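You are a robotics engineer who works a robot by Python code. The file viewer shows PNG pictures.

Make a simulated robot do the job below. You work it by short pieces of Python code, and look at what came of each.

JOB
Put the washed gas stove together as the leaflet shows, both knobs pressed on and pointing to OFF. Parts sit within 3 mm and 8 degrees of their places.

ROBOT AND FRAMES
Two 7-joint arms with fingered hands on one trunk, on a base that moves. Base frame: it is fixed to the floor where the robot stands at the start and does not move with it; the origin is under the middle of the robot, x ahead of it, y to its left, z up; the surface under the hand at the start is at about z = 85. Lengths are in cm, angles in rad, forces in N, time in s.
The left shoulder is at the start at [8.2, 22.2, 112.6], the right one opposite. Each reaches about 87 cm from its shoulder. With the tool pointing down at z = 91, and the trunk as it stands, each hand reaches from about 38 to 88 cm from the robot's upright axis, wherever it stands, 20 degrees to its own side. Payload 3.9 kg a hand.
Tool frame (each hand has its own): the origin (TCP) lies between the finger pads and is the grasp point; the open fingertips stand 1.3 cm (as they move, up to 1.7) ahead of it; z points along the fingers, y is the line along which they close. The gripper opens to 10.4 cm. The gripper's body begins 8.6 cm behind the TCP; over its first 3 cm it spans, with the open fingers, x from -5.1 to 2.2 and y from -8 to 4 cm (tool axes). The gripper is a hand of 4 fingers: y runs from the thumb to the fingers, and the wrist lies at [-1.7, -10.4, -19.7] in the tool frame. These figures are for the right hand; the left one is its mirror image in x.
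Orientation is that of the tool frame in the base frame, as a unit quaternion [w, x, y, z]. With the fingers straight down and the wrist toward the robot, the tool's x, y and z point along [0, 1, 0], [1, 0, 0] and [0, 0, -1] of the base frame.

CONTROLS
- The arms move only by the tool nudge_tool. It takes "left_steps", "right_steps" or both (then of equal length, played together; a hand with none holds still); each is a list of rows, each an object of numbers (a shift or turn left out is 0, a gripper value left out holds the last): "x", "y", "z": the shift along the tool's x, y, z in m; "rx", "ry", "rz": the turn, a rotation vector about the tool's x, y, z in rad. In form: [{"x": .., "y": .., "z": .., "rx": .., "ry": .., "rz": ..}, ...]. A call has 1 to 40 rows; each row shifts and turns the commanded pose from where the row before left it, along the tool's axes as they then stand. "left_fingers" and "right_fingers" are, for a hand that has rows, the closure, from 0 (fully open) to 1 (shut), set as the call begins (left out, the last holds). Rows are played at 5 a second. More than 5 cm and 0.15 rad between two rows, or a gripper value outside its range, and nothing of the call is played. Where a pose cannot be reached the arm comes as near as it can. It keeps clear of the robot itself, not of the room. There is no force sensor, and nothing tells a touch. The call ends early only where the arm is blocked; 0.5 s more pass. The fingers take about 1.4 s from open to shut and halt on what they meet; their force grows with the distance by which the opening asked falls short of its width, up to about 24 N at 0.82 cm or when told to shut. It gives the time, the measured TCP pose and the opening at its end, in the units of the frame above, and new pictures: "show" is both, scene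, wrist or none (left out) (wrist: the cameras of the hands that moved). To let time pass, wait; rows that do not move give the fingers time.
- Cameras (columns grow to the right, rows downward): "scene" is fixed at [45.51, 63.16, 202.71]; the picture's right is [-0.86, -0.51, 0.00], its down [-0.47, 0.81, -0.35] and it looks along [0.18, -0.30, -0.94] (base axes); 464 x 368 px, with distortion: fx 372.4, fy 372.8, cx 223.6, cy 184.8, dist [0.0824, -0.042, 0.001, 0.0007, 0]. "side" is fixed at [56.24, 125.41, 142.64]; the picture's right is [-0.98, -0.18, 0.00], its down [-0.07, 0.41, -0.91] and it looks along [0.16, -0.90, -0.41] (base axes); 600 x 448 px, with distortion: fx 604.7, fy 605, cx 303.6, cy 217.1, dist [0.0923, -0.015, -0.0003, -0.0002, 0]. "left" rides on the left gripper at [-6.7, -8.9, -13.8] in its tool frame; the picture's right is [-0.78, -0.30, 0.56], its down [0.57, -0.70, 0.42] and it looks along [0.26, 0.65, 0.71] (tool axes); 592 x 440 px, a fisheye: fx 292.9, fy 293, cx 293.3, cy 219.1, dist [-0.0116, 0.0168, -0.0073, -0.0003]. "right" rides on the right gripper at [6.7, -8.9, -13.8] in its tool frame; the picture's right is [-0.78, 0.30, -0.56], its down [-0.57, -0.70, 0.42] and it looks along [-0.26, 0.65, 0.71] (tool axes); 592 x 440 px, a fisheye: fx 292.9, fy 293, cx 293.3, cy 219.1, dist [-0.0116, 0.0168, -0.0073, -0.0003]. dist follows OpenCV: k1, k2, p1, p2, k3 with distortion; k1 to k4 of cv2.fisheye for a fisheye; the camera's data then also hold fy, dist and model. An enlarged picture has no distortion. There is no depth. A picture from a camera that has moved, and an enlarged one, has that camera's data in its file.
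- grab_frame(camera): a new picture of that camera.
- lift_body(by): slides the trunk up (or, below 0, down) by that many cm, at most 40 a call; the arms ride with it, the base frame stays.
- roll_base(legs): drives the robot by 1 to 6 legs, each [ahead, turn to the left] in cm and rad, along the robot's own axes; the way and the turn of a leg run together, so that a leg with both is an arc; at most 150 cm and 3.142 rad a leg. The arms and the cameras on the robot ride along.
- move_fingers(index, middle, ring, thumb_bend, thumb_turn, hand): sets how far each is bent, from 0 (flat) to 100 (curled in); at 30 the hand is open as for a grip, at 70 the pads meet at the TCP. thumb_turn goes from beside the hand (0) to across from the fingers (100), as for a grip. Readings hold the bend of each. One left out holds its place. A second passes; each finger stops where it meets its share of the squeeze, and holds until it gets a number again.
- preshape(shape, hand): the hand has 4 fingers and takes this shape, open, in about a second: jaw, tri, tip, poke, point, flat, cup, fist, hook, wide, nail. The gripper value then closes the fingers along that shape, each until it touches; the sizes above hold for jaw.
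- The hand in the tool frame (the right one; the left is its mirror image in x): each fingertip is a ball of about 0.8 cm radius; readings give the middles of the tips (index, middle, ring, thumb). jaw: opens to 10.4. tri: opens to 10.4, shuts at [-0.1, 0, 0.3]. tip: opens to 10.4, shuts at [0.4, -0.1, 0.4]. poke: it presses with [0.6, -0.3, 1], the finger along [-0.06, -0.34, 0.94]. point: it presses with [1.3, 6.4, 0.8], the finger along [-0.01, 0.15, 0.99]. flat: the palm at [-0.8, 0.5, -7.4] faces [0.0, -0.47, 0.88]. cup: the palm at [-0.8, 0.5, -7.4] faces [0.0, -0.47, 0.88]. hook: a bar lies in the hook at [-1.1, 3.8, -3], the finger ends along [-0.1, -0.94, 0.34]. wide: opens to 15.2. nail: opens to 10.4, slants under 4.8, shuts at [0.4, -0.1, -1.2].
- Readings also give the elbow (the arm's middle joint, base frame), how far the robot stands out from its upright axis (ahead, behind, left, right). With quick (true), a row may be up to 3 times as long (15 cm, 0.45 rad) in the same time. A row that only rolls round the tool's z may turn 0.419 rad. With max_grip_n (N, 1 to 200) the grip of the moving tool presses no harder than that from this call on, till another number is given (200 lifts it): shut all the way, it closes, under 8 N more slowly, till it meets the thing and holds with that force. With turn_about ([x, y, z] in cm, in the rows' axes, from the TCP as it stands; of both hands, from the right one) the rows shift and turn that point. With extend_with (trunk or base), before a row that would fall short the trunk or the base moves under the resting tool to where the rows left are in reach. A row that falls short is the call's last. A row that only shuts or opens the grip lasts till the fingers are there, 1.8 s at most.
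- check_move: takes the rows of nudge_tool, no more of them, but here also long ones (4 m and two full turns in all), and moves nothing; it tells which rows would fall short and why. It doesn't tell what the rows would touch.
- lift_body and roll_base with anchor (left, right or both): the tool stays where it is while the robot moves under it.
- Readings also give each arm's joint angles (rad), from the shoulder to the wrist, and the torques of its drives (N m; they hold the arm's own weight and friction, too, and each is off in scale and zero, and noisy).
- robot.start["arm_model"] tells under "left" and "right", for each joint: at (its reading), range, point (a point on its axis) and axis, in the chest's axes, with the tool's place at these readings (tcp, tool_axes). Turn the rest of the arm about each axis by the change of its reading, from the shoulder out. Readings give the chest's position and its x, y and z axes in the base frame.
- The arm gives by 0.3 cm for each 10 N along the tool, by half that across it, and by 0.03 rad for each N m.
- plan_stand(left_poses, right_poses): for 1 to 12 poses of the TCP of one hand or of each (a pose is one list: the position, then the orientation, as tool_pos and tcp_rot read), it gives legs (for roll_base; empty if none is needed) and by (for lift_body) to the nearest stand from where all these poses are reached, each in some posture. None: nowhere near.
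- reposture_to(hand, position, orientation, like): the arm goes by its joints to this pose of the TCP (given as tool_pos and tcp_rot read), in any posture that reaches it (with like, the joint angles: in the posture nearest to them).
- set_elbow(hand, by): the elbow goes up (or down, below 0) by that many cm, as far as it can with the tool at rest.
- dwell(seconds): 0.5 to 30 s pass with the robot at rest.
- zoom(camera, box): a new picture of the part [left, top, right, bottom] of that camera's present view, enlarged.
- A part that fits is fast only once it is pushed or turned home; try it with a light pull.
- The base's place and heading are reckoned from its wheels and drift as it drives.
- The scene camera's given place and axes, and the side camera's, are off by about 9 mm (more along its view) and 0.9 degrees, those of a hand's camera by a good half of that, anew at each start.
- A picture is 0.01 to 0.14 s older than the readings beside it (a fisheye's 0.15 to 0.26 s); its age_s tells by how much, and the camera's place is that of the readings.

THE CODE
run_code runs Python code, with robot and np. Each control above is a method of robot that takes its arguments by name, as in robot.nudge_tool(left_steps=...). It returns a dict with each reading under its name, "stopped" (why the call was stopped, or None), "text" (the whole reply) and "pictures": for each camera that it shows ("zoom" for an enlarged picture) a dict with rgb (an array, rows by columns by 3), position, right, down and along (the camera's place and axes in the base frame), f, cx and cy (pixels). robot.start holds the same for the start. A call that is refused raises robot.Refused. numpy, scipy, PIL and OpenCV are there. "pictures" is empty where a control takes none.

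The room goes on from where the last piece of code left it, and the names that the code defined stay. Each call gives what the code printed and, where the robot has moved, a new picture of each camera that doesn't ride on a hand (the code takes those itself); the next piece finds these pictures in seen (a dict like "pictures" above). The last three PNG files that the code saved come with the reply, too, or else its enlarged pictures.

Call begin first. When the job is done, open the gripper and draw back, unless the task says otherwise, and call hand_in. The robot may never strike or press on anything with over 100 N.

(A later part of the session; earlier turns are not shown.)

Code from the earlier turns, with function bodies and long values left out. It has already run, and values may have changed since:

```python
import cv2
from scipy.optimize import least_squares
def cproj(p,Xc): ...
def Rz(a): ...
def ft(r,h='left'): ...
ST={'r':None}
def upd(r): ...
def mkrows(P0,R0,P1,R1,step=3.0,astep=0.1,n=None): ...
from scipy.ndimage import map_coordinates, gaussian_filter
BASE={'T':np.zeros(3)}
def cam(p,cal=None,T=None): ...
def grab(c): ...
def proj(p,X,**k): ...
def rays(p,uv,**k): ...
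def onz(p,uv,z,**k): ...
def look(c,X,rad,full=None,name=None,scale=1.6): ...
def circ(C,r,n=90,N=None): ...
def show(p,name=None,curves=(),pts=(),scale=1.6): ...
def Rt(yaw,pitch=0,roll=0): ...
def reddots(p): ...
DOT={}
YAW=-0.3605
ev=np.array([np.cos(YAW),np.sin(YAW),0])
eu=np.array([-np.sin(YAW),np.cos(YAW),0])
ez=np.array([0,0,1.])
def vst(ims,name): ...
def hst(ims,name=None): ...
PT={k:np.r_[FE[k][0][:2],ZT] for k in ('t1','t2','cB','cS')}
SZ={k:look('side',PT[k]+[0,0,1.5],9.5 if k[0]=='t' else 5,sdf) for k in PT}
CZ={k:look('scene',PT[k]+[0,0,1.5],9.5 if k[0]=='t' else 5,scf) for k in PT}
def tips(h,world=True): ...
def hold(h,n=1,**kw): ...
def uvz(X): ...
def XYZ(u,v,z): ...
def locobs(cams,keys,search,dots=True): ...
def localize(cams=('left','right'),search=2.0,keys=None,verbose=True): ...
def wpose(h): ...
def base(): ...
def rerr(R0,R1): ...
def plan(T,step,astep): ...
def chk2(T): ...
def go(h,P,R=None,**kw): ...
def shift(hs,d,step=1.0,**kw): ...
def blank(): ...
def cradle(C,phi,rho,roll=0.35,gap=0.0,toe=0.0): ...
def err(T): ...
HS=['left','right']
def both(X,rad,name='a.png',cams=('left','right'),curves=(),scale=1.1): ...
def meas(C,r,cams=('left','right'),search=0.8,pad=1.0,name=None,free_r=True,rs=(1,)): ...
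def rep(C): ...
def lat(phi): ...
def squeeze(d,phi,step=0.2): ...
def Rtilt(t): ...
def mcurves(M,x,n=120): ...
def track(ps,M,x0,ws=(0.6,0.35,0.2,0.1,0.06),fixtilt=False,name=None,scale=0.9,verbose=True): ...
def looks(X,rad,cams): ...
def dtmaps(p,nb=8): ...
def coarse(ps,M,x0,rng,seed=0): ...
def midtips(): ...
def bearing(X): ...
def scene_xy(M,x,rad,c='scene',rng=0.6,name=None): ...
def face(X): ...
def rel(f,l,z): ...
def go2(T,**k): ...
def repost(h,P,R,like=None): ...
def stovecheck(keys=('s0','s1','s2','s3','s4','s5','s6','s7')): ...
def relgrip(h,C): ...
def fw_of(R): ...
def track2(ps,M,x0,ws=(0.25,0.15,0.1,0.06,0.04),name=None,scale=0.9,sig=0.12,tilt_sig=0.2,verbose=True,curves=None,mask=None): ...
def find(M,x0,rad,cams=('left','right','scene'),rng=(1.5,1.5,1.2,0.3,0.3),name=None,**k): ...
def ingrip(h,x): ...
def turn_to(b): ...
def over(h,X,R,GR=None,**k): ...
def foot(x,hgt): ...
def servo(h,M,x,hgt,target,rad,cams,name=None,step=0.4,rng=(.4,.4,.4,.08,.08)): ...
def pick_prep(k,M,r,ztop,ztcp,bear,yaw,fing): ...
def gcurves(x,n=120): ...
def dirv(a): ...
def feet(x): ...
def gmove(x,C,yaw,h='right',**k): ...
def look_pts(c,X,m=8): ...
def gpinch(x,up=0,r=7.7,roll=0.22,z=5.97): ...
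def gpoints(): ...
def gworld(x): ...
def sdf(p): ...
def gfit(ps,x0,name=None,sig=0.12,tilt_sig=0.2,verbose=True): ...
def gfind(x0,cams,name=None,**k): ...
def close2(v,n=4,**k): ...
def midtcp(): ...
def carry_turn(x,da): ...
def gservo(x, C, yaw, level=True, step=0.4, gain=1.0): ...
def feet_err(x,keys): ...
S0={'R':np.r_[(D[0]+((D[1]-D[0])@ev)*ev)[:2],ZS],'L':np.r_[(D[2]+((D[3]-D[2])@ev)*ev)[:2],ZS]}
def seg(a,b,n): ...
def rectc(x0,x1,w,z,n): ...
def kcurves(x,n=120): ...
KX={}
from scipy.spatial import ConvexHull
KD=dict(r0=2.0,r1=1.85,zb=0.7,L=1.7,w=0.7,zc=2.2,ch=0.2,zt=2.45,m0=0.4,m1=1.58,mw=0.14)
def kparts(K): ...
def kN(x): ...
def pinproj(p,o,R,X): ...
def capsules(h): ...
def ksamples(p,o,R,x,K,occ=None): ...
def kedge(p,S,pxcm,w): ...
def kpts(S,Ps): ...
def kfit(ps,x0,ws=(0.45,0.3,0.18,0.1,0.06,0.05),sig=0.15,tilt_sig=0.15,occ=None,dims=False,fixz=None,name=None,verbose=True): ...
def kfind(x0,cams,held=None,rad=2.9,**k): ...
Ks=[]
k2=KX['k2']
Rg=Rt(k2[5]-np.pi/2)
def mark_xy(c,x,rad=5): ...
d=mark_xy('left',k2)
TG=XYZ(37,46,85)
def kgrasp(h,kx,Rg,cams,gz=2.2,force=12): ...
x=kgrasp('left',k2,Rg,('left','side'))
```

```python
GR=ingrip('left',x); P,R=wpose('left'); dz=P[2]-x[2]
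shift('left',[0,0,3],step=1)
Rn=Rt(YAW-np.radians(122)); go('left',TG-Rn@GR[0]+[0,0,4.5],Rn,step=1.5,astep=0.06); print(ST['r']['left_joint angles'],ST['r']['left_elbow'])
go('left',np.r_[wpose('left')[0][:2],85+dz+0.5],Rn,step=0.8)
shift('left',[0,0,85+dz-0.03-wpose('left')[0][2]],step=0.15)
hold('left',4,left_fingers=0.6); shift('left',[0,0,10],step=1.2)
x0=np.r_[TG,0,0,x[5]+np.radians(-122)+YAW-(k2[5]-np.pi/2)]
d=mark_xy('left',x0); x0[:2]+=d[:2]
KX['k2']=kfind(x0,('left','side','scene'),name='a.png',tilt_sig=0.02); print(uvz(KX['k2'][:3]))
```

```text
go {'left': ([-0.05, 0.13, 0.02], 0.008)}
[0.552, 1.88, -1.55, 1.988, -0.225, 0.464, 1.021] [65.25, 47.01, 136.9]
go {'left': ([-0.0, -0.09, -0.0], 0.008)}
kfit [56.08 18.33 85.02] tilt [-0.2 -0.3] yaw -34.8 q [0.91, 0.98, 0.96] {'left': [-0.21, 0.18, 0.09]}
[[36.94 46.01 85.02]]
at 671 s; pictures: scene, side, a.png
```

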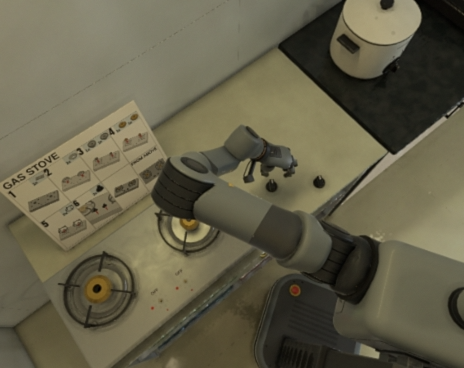

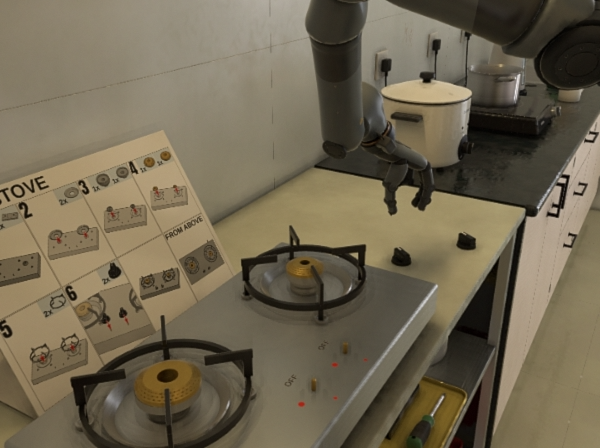

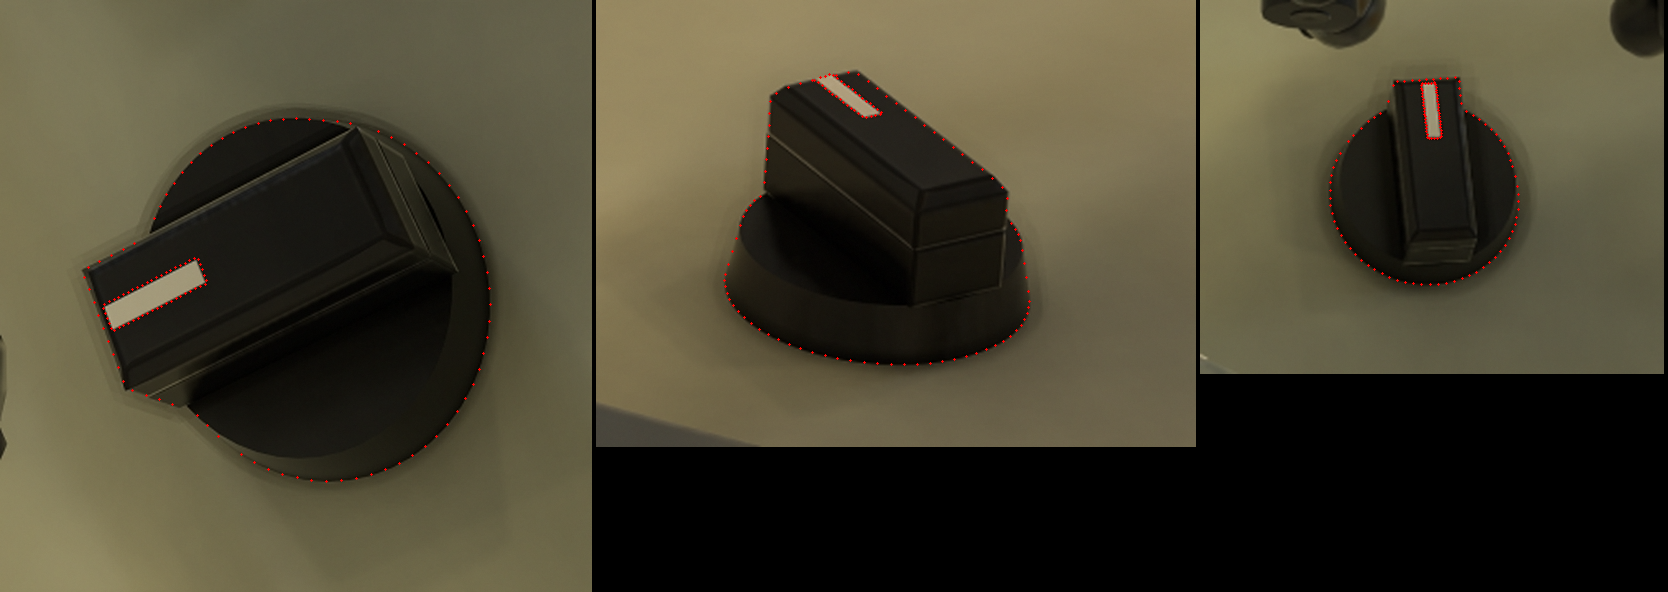

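```python
shift('left',[0,0,10],step=2)
a=base()[1]; go('left',rel(50,28,118),Rt(a),fix=0)
turn_to(np.radians(10)); O=localize(search=1.5,verbose=False)
k2=KX['k2']; Rg=Rt(k2[5]+np.pi/2)
print(chk2({'right':(k2[:3]+[0,0,12],Rg)}),chk2({'right':(KX['k1'][:3]+[0,0,12],Rt(KX['k1'][5]+np.pi/2))}))
go('right',k2[:3]+[0,0,14],Rg,step=2.5,right_fingers=0.62); print(ST['r']['right_joint angles'],ST['r']['right_elbow'],ST['r']['chest position'])
print(chk2({'right':(k2[:3]+[0,0,2],Rg)}))
d=mark_xy('right',k2); print('mark offset',d); BASE['T'][:2]-=d[:2]
x=kfind(k2,('right','side'),name='a.png')
```

```text
['left hand would fall short: row 8 (row 8: joint 2, 7 at its end (1 is at the shoulder); short by 2.5 cm and 0.14 rad; another posture of the arm reaches the last pose; with extend_with the robot looks for a place from which the rows are in reach)']
Traceback (most recent call last):
  File "code98", line 3, in <module>
    a=base()[1]; go('left',rel(50,28,118),Rt(a),fix=0)
                 ~~^^^^^^^^^^^^^^^^^^^^^^^^^^^^^^^^^^^
  File "code22", line 56, in go
    def go(h,P,R=None,**kw): return go2({h:(np.array(P,float),wpose(h)[1] if R is None else R)},**kw)
                                    ~~~^^^^^^^^^^^^^^^^^^^^^^^^^^^^^^^^^^^^^^^^^^^^^^^^^^^^^^^^^^^^^^
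  File "code50", line 6, in go2
    if not t[0].startswith('every'): print(t); raise RuntimeError('not in reach')
                                               ^^^^^^^^^^^^^^^^^^^^^^^^^^^^^^^^^^
RuntimeError: not in reach
at 672 s; pictures: scene, side
```

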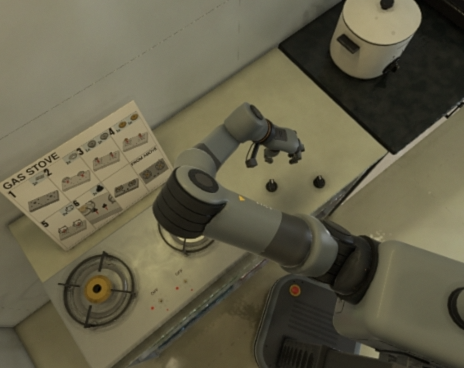

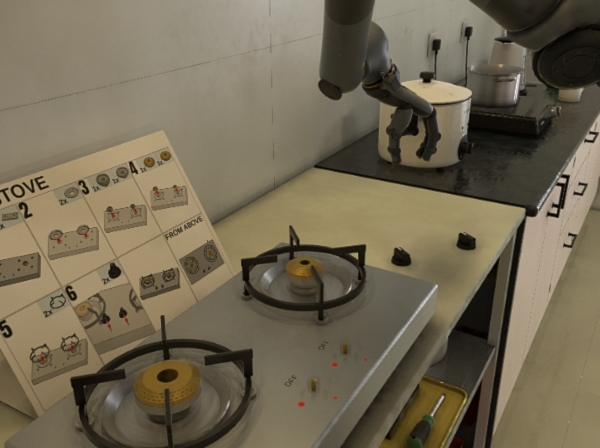

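```python
go('left',wpose('left')[0]+[0,0,9],fix=0)
repost('left',rel(50,28,118),Rt(a),like=[0.8,1.4,-0.8,2.1,1.1,-1.3,1.1])
turn_to(np.radians(10)); O=localize(search=1.5,verbose=False)
k2=KX['k2']; Rg=Rt(k2[5]+np.pi/2)
print(chk2({'right':(k2[:3]+[0,0,12],Rg)}),chk2({'right':(KX['k1'][:3]+[0,0,12],Rt(KX['k1'][5]+np.pi/2))}))
go('right',k2[:3]+[0,0,14],Rg,step=2.5,right_fingers=0.62); print(ST['r']['right_joint angles'],ST['r']['right_elbow'],ST['r']['chest position'])
print(chk2({'right':(k2[:3]+[0,0,2],Rg)}))
d=mark_xy('right',k2); print('mark offset',d); BASE['T'][:2]-=d[:2]
x=kfind(k2,('right','side'),name='a.png')
```

```text
go {'left': ([0.01, -0.0, -0.07], 0.0)}
['robot x, y, heading: [13.45, 45.27, -1.35]'] [0.644, 1.876, -0.565, 2.435, 1.265, -1.004, 1.063] [ 0.02 -0.04  0.03]
['robot x, y, heading: [13.65, 45.41, -0.22]'] [[47.69 -3.35  0.  ]]
T [-1.0504, 1.1015, -0.0357] shift [ 0.7  -0.25] n 4 med err 0.019
['right hand would fall short: row 6, 7 (row 6: joint 7 at its end (1 is at the shoulder); short by 0.7 cm and 0.035 rad; another posture of the arm reaches the last pose; with extend_with the robot looks for a place from which the rows are in reach)'] ['right hand would fall short: row 4, 5, 6, 7 (row 4: joint 7 at its end (1 is at the shoulder); short by 1.0 cm and 0.052 rad; another posture of the arm reaches the last pose; with extend_with the robot looks for a place from which the rows are in reach)']
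['right hand would fall short: row 6, 7 (row 6: joint 7 at its end (1 is at the shoulder); short by 0.9 cm and 0.052 rad; another posture of the arm reaches the last pose; with extend_with the robot looks for a place from which the rows are in reach)']
Traceback (most recent call last):
  File "code99", line 7, in <module>
    go('right',k2[:3]+[0,0,14],Rg,step=2.5,right_fingers=0.62); print(ST['r']['right_joint angles'],ST['r']['right_elbow'],ST['r']['chest position'])
    ~~^^^^^^^^^^^^^^^^^^^^^^^^^^^^^^^^^^^^^^^^^^^^^^^^^^^^^^^^
  File "code22", line 56, in go
    def go(h,P,R=None,**kw): return go2({h:(np.array(P,float),wpose(h)[1] if R is None else R)},**kw)
                                    ~~~^^^^^^^^^^^^^^^^^^^^^^^^^^^^^^^^^^^^^^^^^^^^^^^^^^^^^^^^^^^^^^
  File "code50", line 6, in go2
    if not t[0].startswith('every'): print(t); raise RuntimeError('not in reach')
                                               ^^^^^^^^^^^^^^^^^^^^^^^^^^^^^^^^^^
RuntimeError: not in reach
at 680 s; pictures: scene, side, 1696_zoom.png
```

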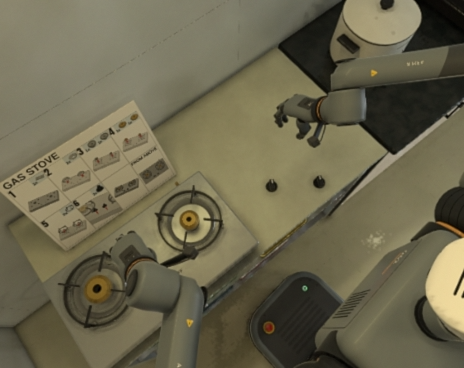

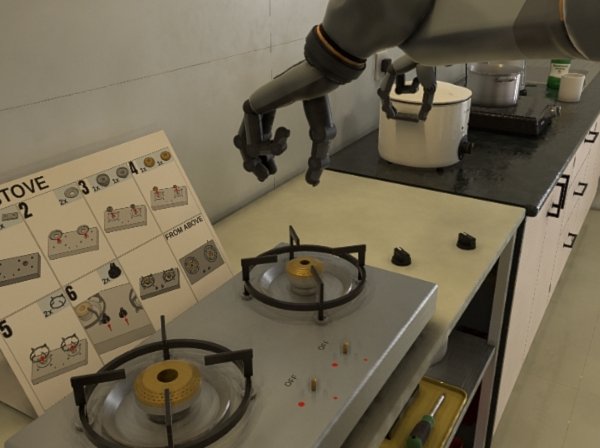

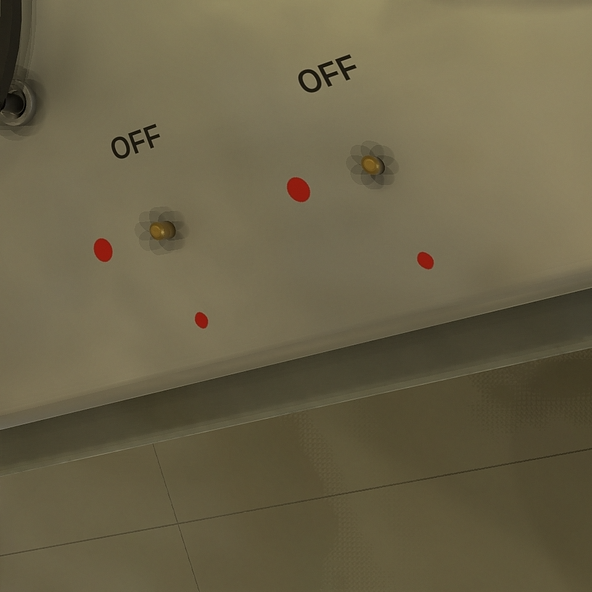

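```python
print(ST['r']['right_joint angles'],wpose('right')[0])
go('right',wpose('right')[0]+[0,0,4],fix=0)
repost('right',k2[:3]+[0,0,31]-3*eu,Rg,like=[1.2,1.2,-1.2,1.9,1.4,-1.0,0.3])
print(ST['r']['right_elbow'],chk2({'right':(k2[:3]+[0,0,2],Rg)}),chk2({'right':(KX['k1'][:3]+[0,0,2],Rt(KX['k1'][5]+np.pi/2))}))
```

```text
[2.084, 1.642, -2.1, 2.14, -1.822, 0.86, -2.138] [ 57.24  11.73 113.03]
go {'right': ([0.02, -0.01, -0.02], 0.0)}
['robot x, y, heading: [13.65, 45.41, -0.22]'] [0.771, 1.738, -0.642, 2.403, 1.731, -0.848, 0.091] [-0.01  0.04 -0.02]
[16.37, -6.5, 137.32] ['every row is in reach'] ['every row is in reach']
at 686 s; pictures: scene, side
```

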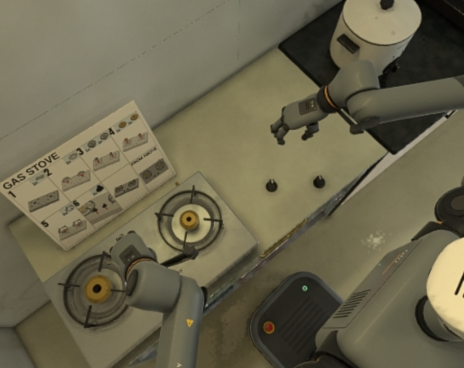

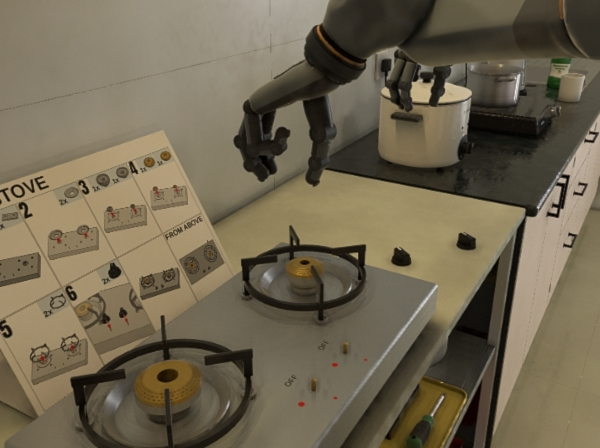

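```python
go('right',k2[:3]+[0,0,14],Rg,step=2.5,right_fingers=0.62); print(ST['r']['right_joint angles'],ST['r']['right_elbow'],ST['r']['chest position'])
d=mark_xy('right',k2); print('mark offset',d); BASE['T'][:2]-=d[:2]
x=kgrasp('right',k2,Rg,('right','side'),force=20)
p=look('side',x[:3]+[0,0,2],6,name='b.png',scale=1.2); print(ST['r']['right_joint angles'],ST['r']['right_elbow'])
```

```text
go {'right': ([0.05, -0.06, 0.05], 0.003)}
[0.536, 1.391, -0.932, 2.302, 1.033, -0.716, 0.265] [19.95, -6.46, 126.33] [13.63, 45.48, 130.74]
mark offset [-0.09 -0.13  0.  ]
go {'right': ([-0.07, -0.07, 0.08], 0.003)}
kfit [56.06 18.5  85.1 ] tilt [ 0.2 -0.2] yaw -35.0 q [0.9, 0.94] {'right': [0.03, -0.14, -0.04]}
go {'right': ([-0.03, 0.03, -0.07], 0.003)}
kfit [56.06 18.42 85.06] tilt [ 0.2 -0.2] yaw -35.0 q [0.65, 0.9] {'right': [0.1, -0.13, -0.01]}
in tool [-0.24  0.02  2.15]
([[0.78, 1.41, 0.3], [-1.13, 1.3, 0.43], [-2.97, -0.65, -6.16], [0.02, -1.06, 0.35]], [66.0, 66.0, 100.0, 68.0, 100.0], 0.9)
kfit [55.95 18.39 85.13] tilt [-0.4  2.6] yaw -40.3 q [0.5, 0.74] {'right': [0.17, -0.07, 0.06]}
in tool (array([-0.04,  0.06,  2.08]), array([-0.02,  0.04, -1.  ]))
kfit [55.97 18.45 86.54] tilt [-0.6  2.3] yaw -40.7 q [0.51, 0.79] {'right': [0.1, -0.02, -0.04]}
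in tool (array([-0.02,  0.01,  2.19]), array([-0.01,  0.04, -1.  ])) ([[0.78, 1.41, 0.3], [-1.02, 1.2, 0.43], [-2.97, -0.5, -6.36], [0.02, -1.06, 0.35]], [66.0, 67.0, 100.0, 68.0, 100.0], 0.91)
[0.415, 1.192, -1.037, 2.089, 0.808, -0.611, 0.229] [20.24, -4.67, 119.79]
at 697 s; pictures: scene, side, a.png, b.png
```

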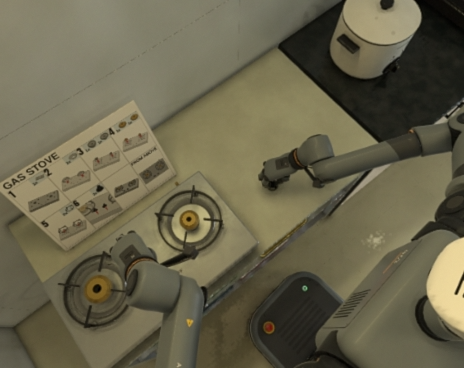

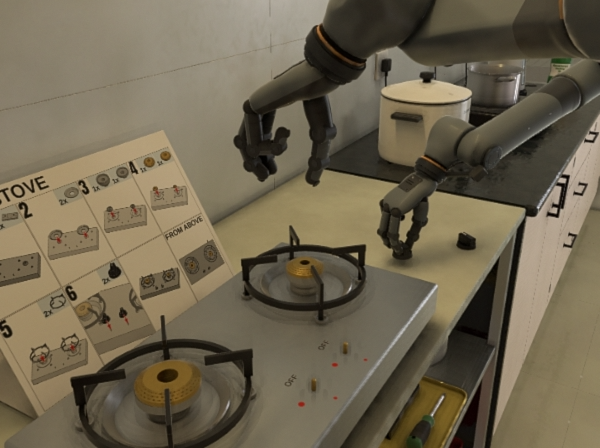

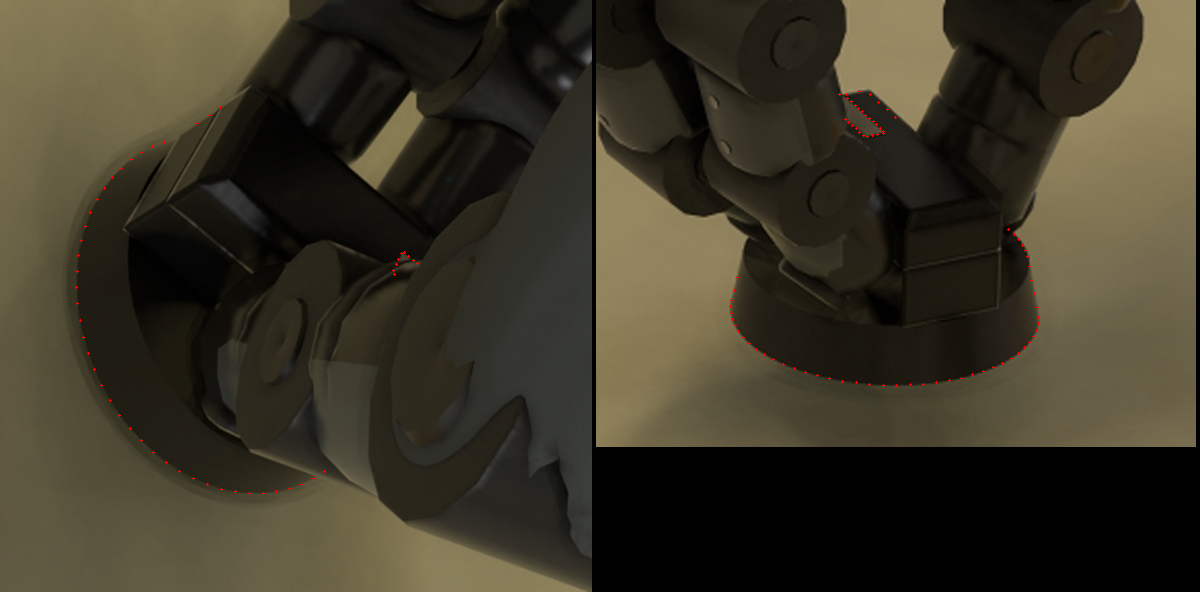

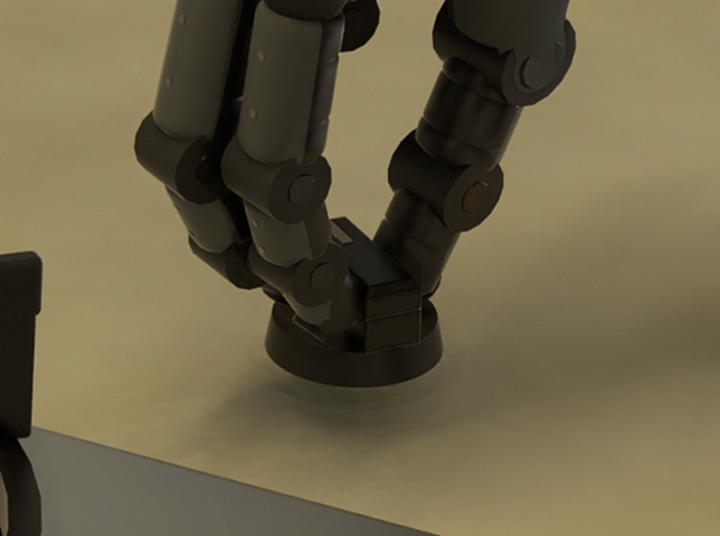

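```python
def kgrip(x,h='right'):
    P,R=wpose(h); return (x[:3]+ST['nu'].get(h,0)-P)@R, R.T@kN(x)
def kpose(G,h='right'):
    P,R=wpose(h); N=R@G[1]; z=N[:,2]; t=np.cross(ez,z); t=t/np.linalg.norm(t)*np.arccos(z[2]); M=Rtilt(t[:2]).T@N
    return np.r_[P+R@G[0],t[:2],np.arctan2(M[1,0],M[0,0])]
KG=kgrip(x)
go('right',wpose('right')[0]+[0,0,17],step=2,fix=0)
a=base()[1]; go('right',rel(48,-20,106),Rt(a+0.55),fix=0)
turn_to(np.radians(60))
S=S0['L']; Rp=Rz(YAW)@KG[1].T
print(chk2({'right':(S+[0,0,10]-Rp@KG[0],Rp)}))
go('right',S+[0,0,10]-Rp@KG[0],Rp,step=2)
O=localize(search=1.5,verbose=True)
print(ST['r']['right_joint angles'],ST['r']['right_elbow'])
go('right',S+[0,0,3.2]-Rp@KG[0],Rp,step=1.2)
x=kfind(kpose(KG),('right','side','scene'),held='right',name='a.png'); print(x[:3]-S)
hst([show(look('side',S+[0,0,4],9),scale=1.2),grab('right')['rgb'],show(look('scene',S+[0,0,3],8),scale=1.0)],'b.png')
```

```text
go {'right': ([-0.09, 0.01, 0.17], 0.002)}
go {'right': ([0.04, -0.16, -0.12], 0.006)}
['robot x, y, heading: [14.0, 45.63, 0.767]'] [[48.52 -2.63  0.  ]]
['every row is in reach']
go {'right': ([0.11, 0.03, -0.06], 0.003)}
T [-1.0936, 1.453, -0.0393] shift [ 0.1  -0.01] n 4 med err 0.018
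[('r', 'd3', -0.02, -0.02), ('r', 'd2', 0.0, -0.01), ('r', 'd1', -0.0, 0.01), ('r', 'd0', 0.02, 0.02)]
[0.578, 1.428, -0.829, 2.283, 0.974, -0.805, 0.56] [60.72, 22.06, 127.84]
go {'right': ([-0.04, -0.08, 0.07], 0.005)}
kfit [65.8  66.87 95.54] tilt [9.7 3.4] yaw 11.3 q [0.36, 0.36, 0.25] {'right': [-0.01, 0.24, 0.04]}
[ 0.02 -0.1   2.99]
at 707 s; pictures: scene, side, a.png, b.png
```

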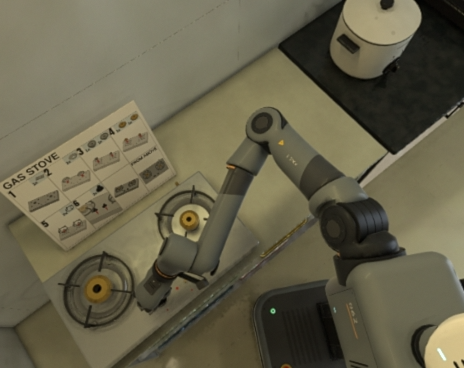

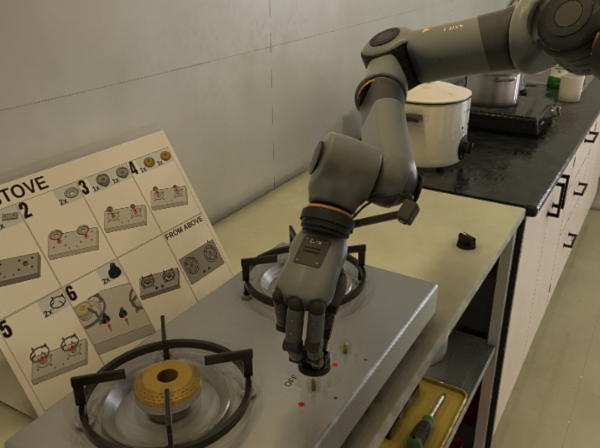

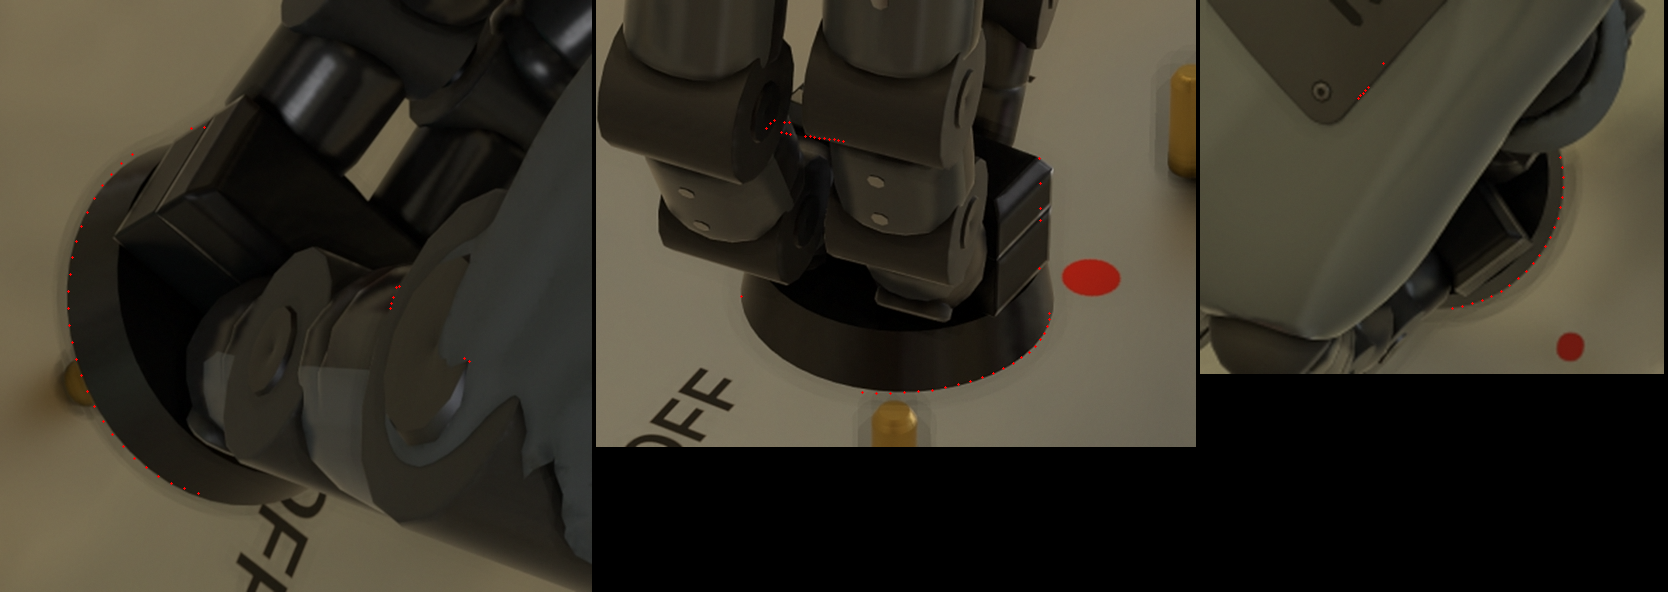

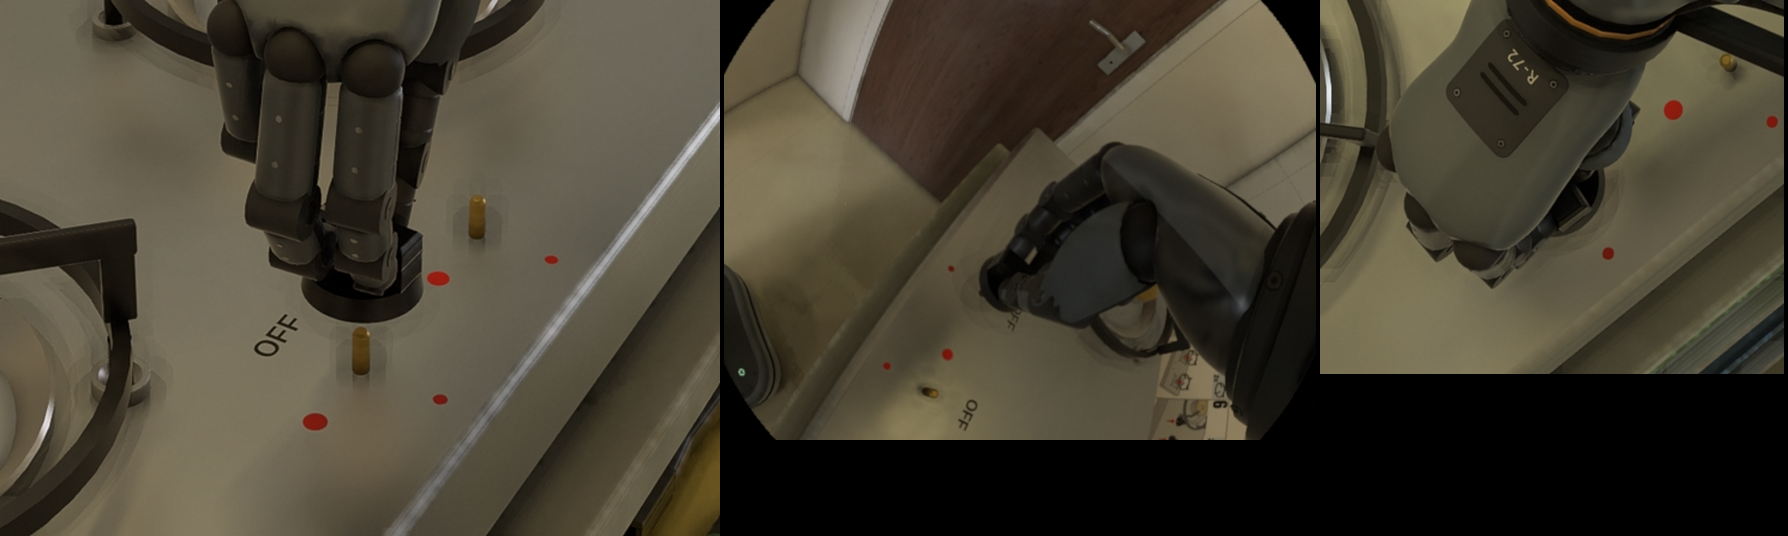

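```python
def leftview(S,back=23,du=2,z=102,psi=20):
    R=Rt(YAW+np.radians(psi)); Cc=np.r_[S[:2],z]-back*ev+du*eu
    return Cc-R@np.array([-6.7,-8.9,-13.8]),R
Pl,Rl=leftview(S); print(uvz(Pl),uvz(wpose('left')[0]))
print(chk2({'left':(Pl+[0,0,22]-4*ev,Rl)}))
go('left',Pl+[0,0,22]-4*ev,Rl,fix=0,left_fingers=0.85); go('left',Pl,Rl,step=2,fix=0); print(ST['r']['left_joint angles'],ST['r']['left_elbow'])
upd(robot.dwell(seconds=0.5))
hst([grab('left')['rgb'],show(look('left',S+[0,0,3],4.5),scale=1.5)],'b.png')
```

```text
[[97.21 21.   88.2 ]] [[105.82  -3.98 118.03]]
['every row is in reach']
go {'left': ([-0.07, -0.07, 0.13], 0.004)}
go {'left': ([0.03, -0.13, -0.27], 0.004)}
[0.686, 0.716, -1.201, 1.766, 0.55, -0.803, 0.59] [7.79, 90.5, 114.2]
Traceback (most recent call last):
  File "code103", line 9, in <module>
    hst([grab('left')['rgb'],show(look('left',S+[0,0,3],4.5),scale=1.5)],'b.png')
                             ~~~~^^^^^^^^^^^^^^^^^^^^^^^^^^^^^^^^^^^^^^
  File "code9", line 46, in show
    im=cv2.resize(p['rgb'],None,fx=scale,fy=scale,interpolation=cv2.INTER_CUBIC)
                  ~^^^^^^^
TypeError: 'NoneType' object is not subscriptable
at 713 s; pictures: scene, side
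```

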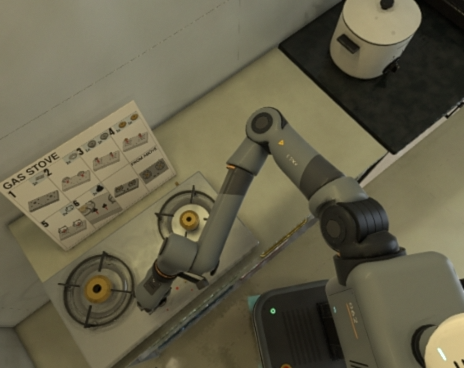

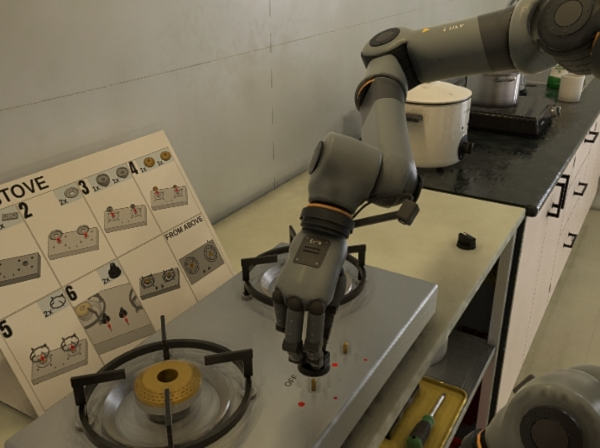

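```python
f=grab('left'); P,R=wpose('left'); o,Rc=cam(f); oc=(o-P)@R; Rct=R.T@Rc
def leftview(S,back=23,du=2,z=102,psi=20,pitch=0):
    R=Rt(YAW+np.radians(psi),np.radians(pitch)); Cc=np.r_[S[:2],z]-back*ev+du*eu
    return Cc-R@oc,R
for psi in (20,5,-10):
    for pitch in (0,-10):
        P_,R_=leftview(S,23,2,103,psi,pitch); print(psi,pitch,cproj(f,((S+[0,0,2])-(P_+R_@oc))@(R_@Rct)),uvz(P_))
Pl,Rl=leftview(S,24,2,103,5,-8); print(uvz(Pl),chk2({'left':(Pl,Rl)}))
go('left',Pl,Rl,step=1.5,fix=0); print(ST['r']['left_joint angles'],ST['r']['left_elbow'],uvz(tips('left')))
upd(robot.dwell(seconds=0.5))
hst([grab('left')['rgb'],show(look('left',S+[0,0,3],4.5),scale=1.5)],'b.png')
```

```text
20 0 [[373.34  -1.9 ]] [[97.31 20.73 89.19]]
20 -10 [[403.95  38.3 ]] [[98.09 22.86 90.91]]
5 0 [[306.49  32.94]] [[95.49 22.97 89.19]]
5 -10 [[339.4   73.09]] [[95.69 25.23 90.91]]
-10 0 [[247.23  78.25]] [[93.15 24.67 89.19]]
-10 -10 [[280.94 116.68]] [[92.75 26.9  90.91]]
[[95.65 23.81 90.53]] ['every row is in reach']
go {'left': ([0.1, 0.02, 0.09], 0.005)}
[0.773, 0.761, -1.246, 1.784, 0.77, -0.581, 0.305] [8.0, 91.81, 116.48] [[95.06 25.46 90.39]
 [96.97 25.42 90.46]
 [98.66 22.17 95.84]
 [95.57 22.29 90.1 ]]
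at 715 s; pictures: scene, side, b.png
```

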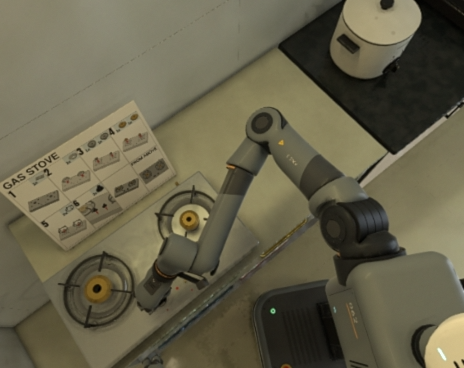

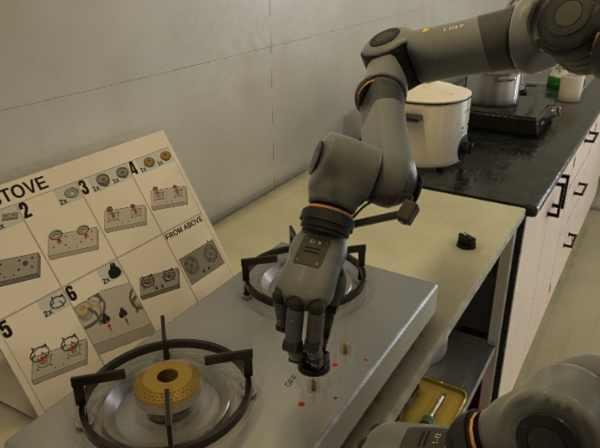

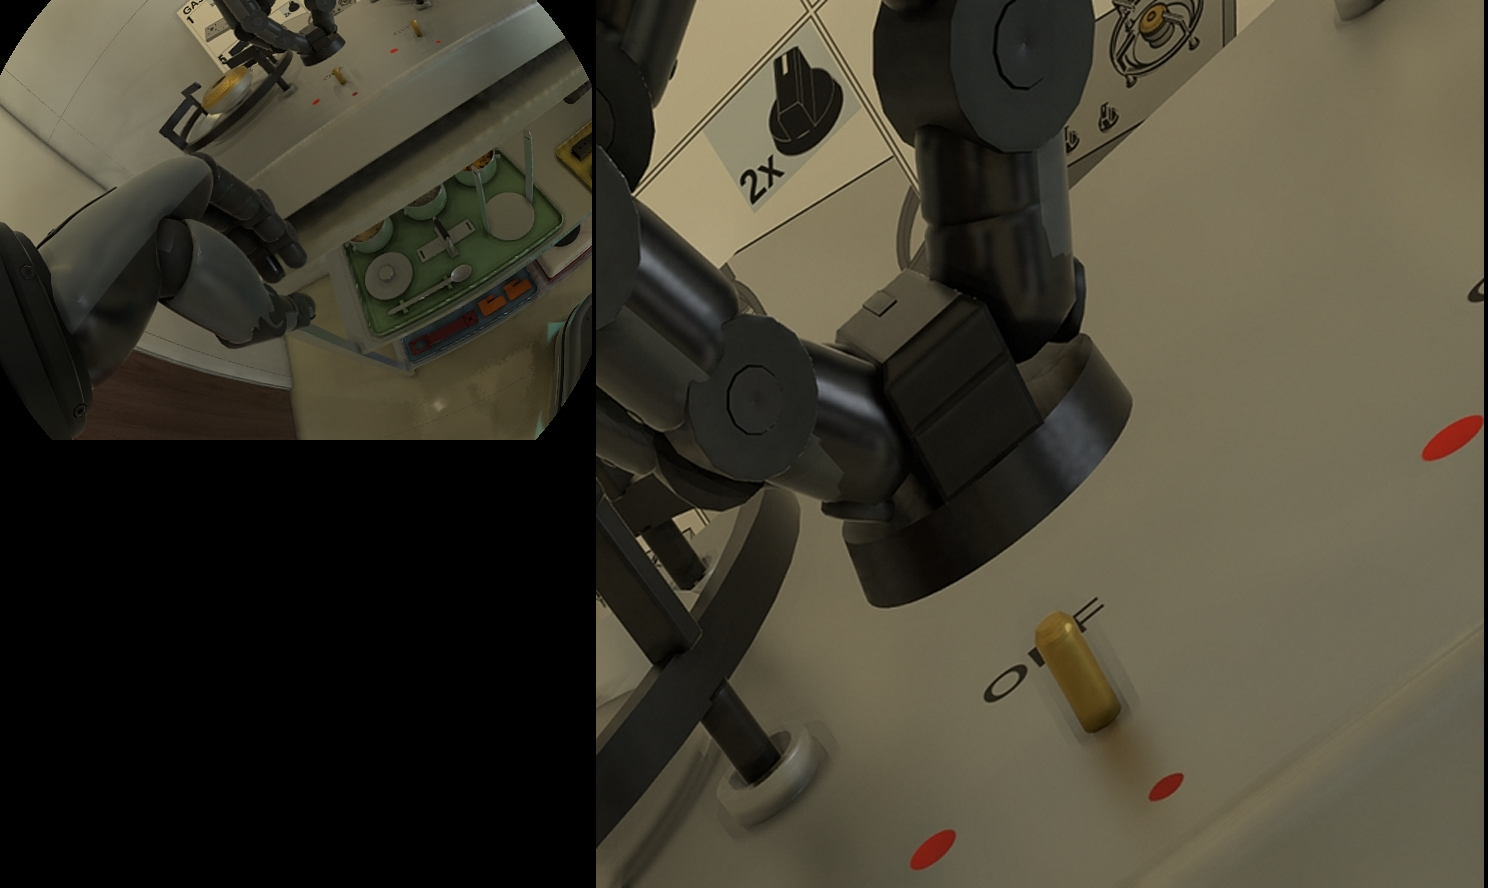

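```python
def reg(c):
    Dm=np.mean(list(DOT.values()),0); f=grab(c); O=[]
    for k,X in DOT.items():
        p=look(c,X,1.6,f)
        if p is None: continue
        D=reddots(p)
        if not D: continue
        cc,ar=min(D,key=lambda d:np.linalg.norm(d[0]-proj(p,X)[0]))
        rr=0.4 if k in('d1','d3') else 0.25; u=proj(p,circ(X,rr,40)); ex=cv2.contourArea(u.astype(np.float32))
        if 0.75<ar/ex<1.35: O.append((X,*rays(p,cc-(u.mean(0)-proj(p,X)[0]))))
    if not O: print('no dots',c); return np.zeros(3)
    f_=lambda t:np.r_[np.concatenate([np.cross(X-(o+t),d[0]) for X,o,d in O])/0.015,t/0.15]
    s=least_squares(f_,np.zeros(3),loss='soft_l1'); return s.x,len(O)
def rlooks(X,rad,cams):
    ps=[]
    for c in cams:
        t=np.zeros(3)
        if c in HS:
            q=reg(c)
            if isinstance(q,tuple): t=q[0]; print('   reg',c,t.round(2),q[1],end='')
        p=look(c,np.array(X)-t,rad)
        if p is None: continue
        p['position']=np.array(p['position'])+Rz(-BASE['T'][2])@t; p['t']=t; ps.append(p)
    print(); return ps
_ks=ksamples
def ksamples(p,o,R,x,K,occ=None):
    S,pxcm=_ks(p,o,R,x,K,None)
    if occ is None: return S,pxcm
    S=S[S[:,0]==0]; z=kpts(S,kparts(K))[:,2]; S=S[z<0.6]
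    I=gaussian_filter(p['rgb'].astype(np.float32).mean(2),1.5); uo=S[:,4:6]+S[:,6:8]*0.5*pxcm
    v=map_coordinates(I,[uo[:,1],uo[:,0]],order=1,mode='nearest'); return S[v>0.7*np.percentile(v,80)],pxcm
def kwire(x):
    K=KD; a,b,m=kparts(K); E=[circ([0,0,0],K['r0'],60),circ([0,0,K['zb']],K['r1'],60)]
    for l in range(3):
        q=b[4*l:4*l+4][[0,1,3,2]]; E+=[seg(q[i],q[(i+1)%4],10) for i in range(4)]
    E+=[seg(b[i],b[4+i],8) for i in range(4)]+[seg(m[i],m[(i+1)%4],5) for i in range(4)]
    return np.concatenate(E)@kN(x).T+x[:3]
def kheld(x0,cams=('left','right','side','scene'),name='a.png',rad=3.0,tilt_sig=0.1):
    ps=rlooks(np.array(x0[:3])+[0,0,1.0],rad,cams); ST['ps']=ps
    x=kfit(ps,np.array(x0,float),occ=np.zeros((1,3)),sig=0.03,ws=(0.4,0.25,0.15,0.08,0.05),tilt_sig=tilt_sig)
    x[5]=x0[5]
    if name:
        ims=[]
        for p in ps:
            q=dict(p); q['rgb']=(255*(p['rgb']/255.)**0.6).astype(np.uint8); ims.append(show(q,curves=[kwire(x)+ST['nu'][p['cam']]],scale=1.15))
        vst([hst(ims[:2]),hst(ims[2:])] if len(ims)>2 else [hst(ims)],name)
    return x
x=kheld(kpose(KG)); print(x[:3]-S)
```

```text
reg left [-0.09 -0.15  0.03] 4   reg right [ 0.02 -0.16  0.12] 3
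kfit [65.8  66.81 95.82] tilt [1.6 0.5] yaw -3.5 q [1.0, 0.95, 1.0, 0.58] {'left': [0.0, -0.0, 0.01], 'right': [0.01, -0.0, 0.0]}
[ 0.02 -0.16  3.27]
at 715 s; pictures: a.png
```

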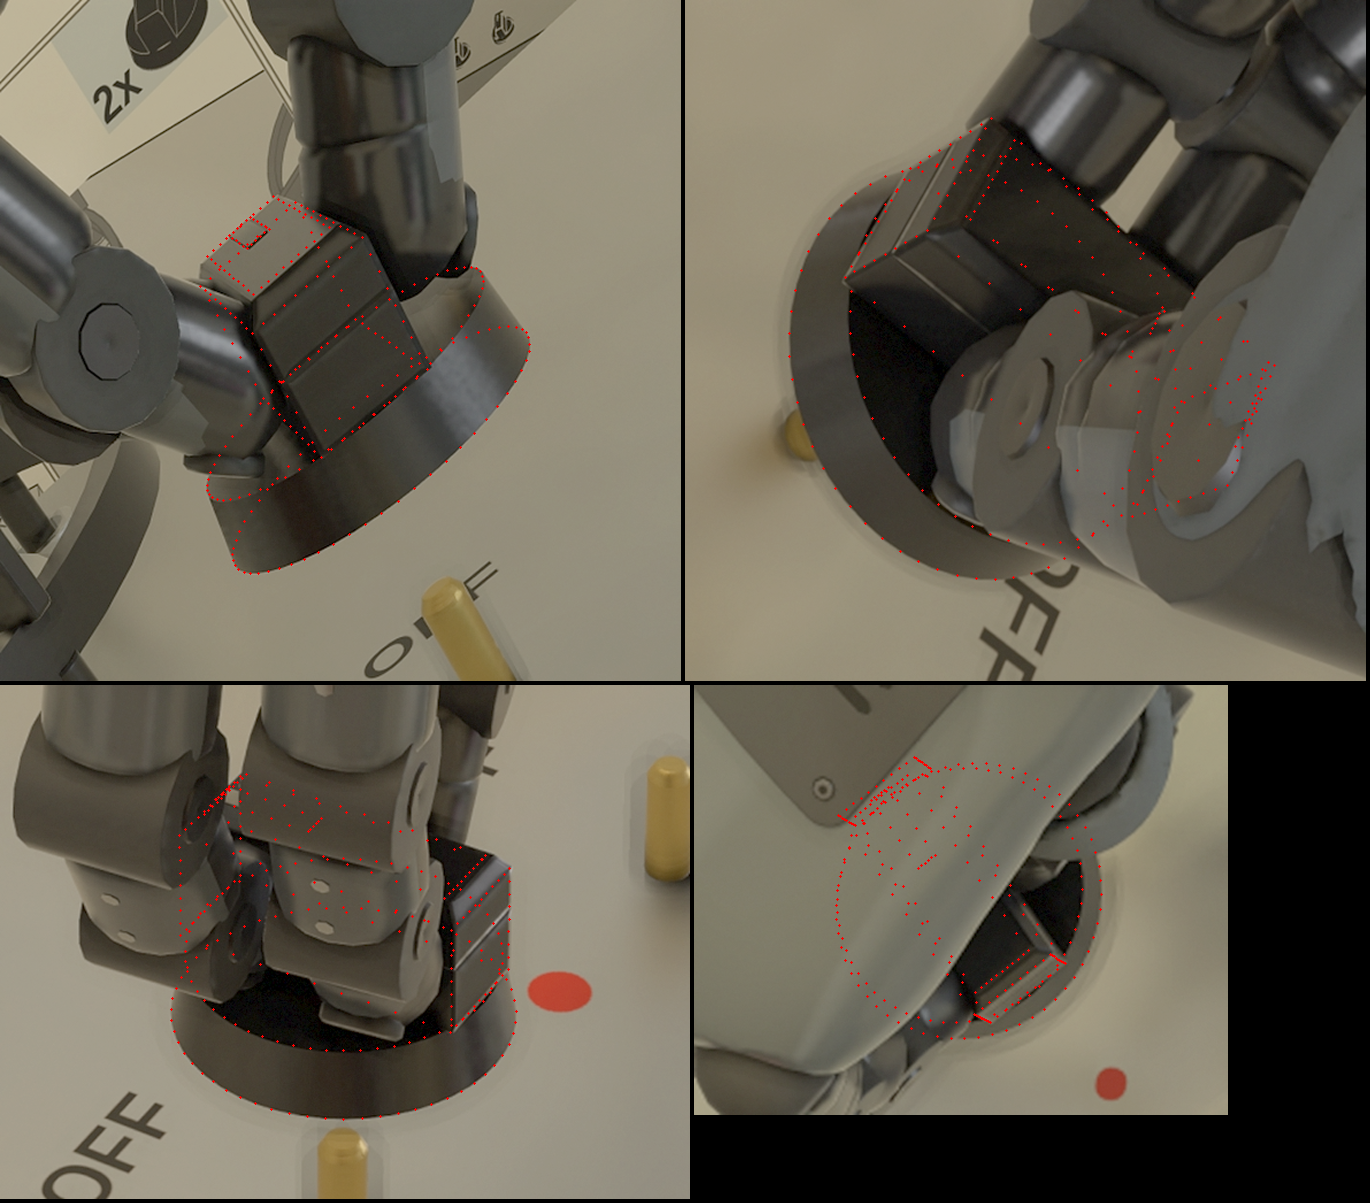

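```python
def kservo(x,target,level=False,yaw=None,step=0.3,name='a.png',**k):
    P,R=wpose('right'); N=kN(x); dR=np.eye(3)
    if level: dR=Rz(x[5] if yaw is None else yaw)@N.T
    rows=mkrows(P,R,np.array(target)+dR@(P-x[:3]),dR@R,step,0.02)
    upd(robot.nudge_tool(right_steps=rows+[dict(x=0)])); upd(robot.dwell(seconds=0.5))
    y=kheld(np.r_[target,(0,0) if level else x[3:5],x[5] if yaw is None else yaw],name=name,**k); print('  knob-spindle',y[:3]-S,'tcp',wpose('right')[0],'tq',np.round(ST['r']['right_joint torques'],1)); return y
x=kservo(x,S+[0,0,2.0],level=True)
for i in range(3):
    if np.linalg.norm((x[:3]-S)[:2])<0.05: break
    x=kservo(x,np.r_[(S*0.8+0.2*x[:3])[:2],S[2]+1.85])
```

```text
reg left [-0.09 -0.14  0.03] 4   reg right [ 0.01 -0.19  0.14] 3
kfit [65.72 66.99 94.46] tilt [-0.1 -0.8] yaw 4.4 q [0.98, 0.95, 1.0, 0.57] {'left': [0.0, 0.01, 0.0], 'right': [0.01, -0.01, -0.0]}
  knob-spindle [-0.06  0.01  1.91] tcp [65.58 67.18 96.67] tq [10.7  7.7  8.3  3.4 -0.9  0.7 -0.1]
   reg left [-0.09 -0.14  0.02] 4   reg right [ 0.01 -0.19  0.14] 3
kfit [65.72 66.99 94.47] tilt [ 0.  -0.7] yaw -6.0 q [1.0, 0.97, 1.0, 0.57] {'left': [0.0, 0.0, 0.01], 'right': [0.01, -0.01, 0.0]}
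  knob-spindle [-0.06  0.02  1.92] tcp [65.59 67.18 96.67] tq [10.8  7.9  8.   3.  -0.9  0.8 -0.1]
   reg left [-0.09 -0.12  0.03] 4   reg right [-0.11 -0.11  0.05] 3
kfit [65.77 66.96 94.34] tilt [ 0.  -0.8] yaw -5.8 q [1.0, 0.97, 1.0, 0.58] {'left': [0.0, 0.0, 0.0], 'right': [0.0, -0.01, -0.0]}
  knob-spindle [-0.01 -0.02  1.79] tcp [65.71 67.06 96.54] tq [10.7  7.2  7.8  3.  -0.9  0.7 -0.1]
at 719 s; pictures: scene, side, a.png
```

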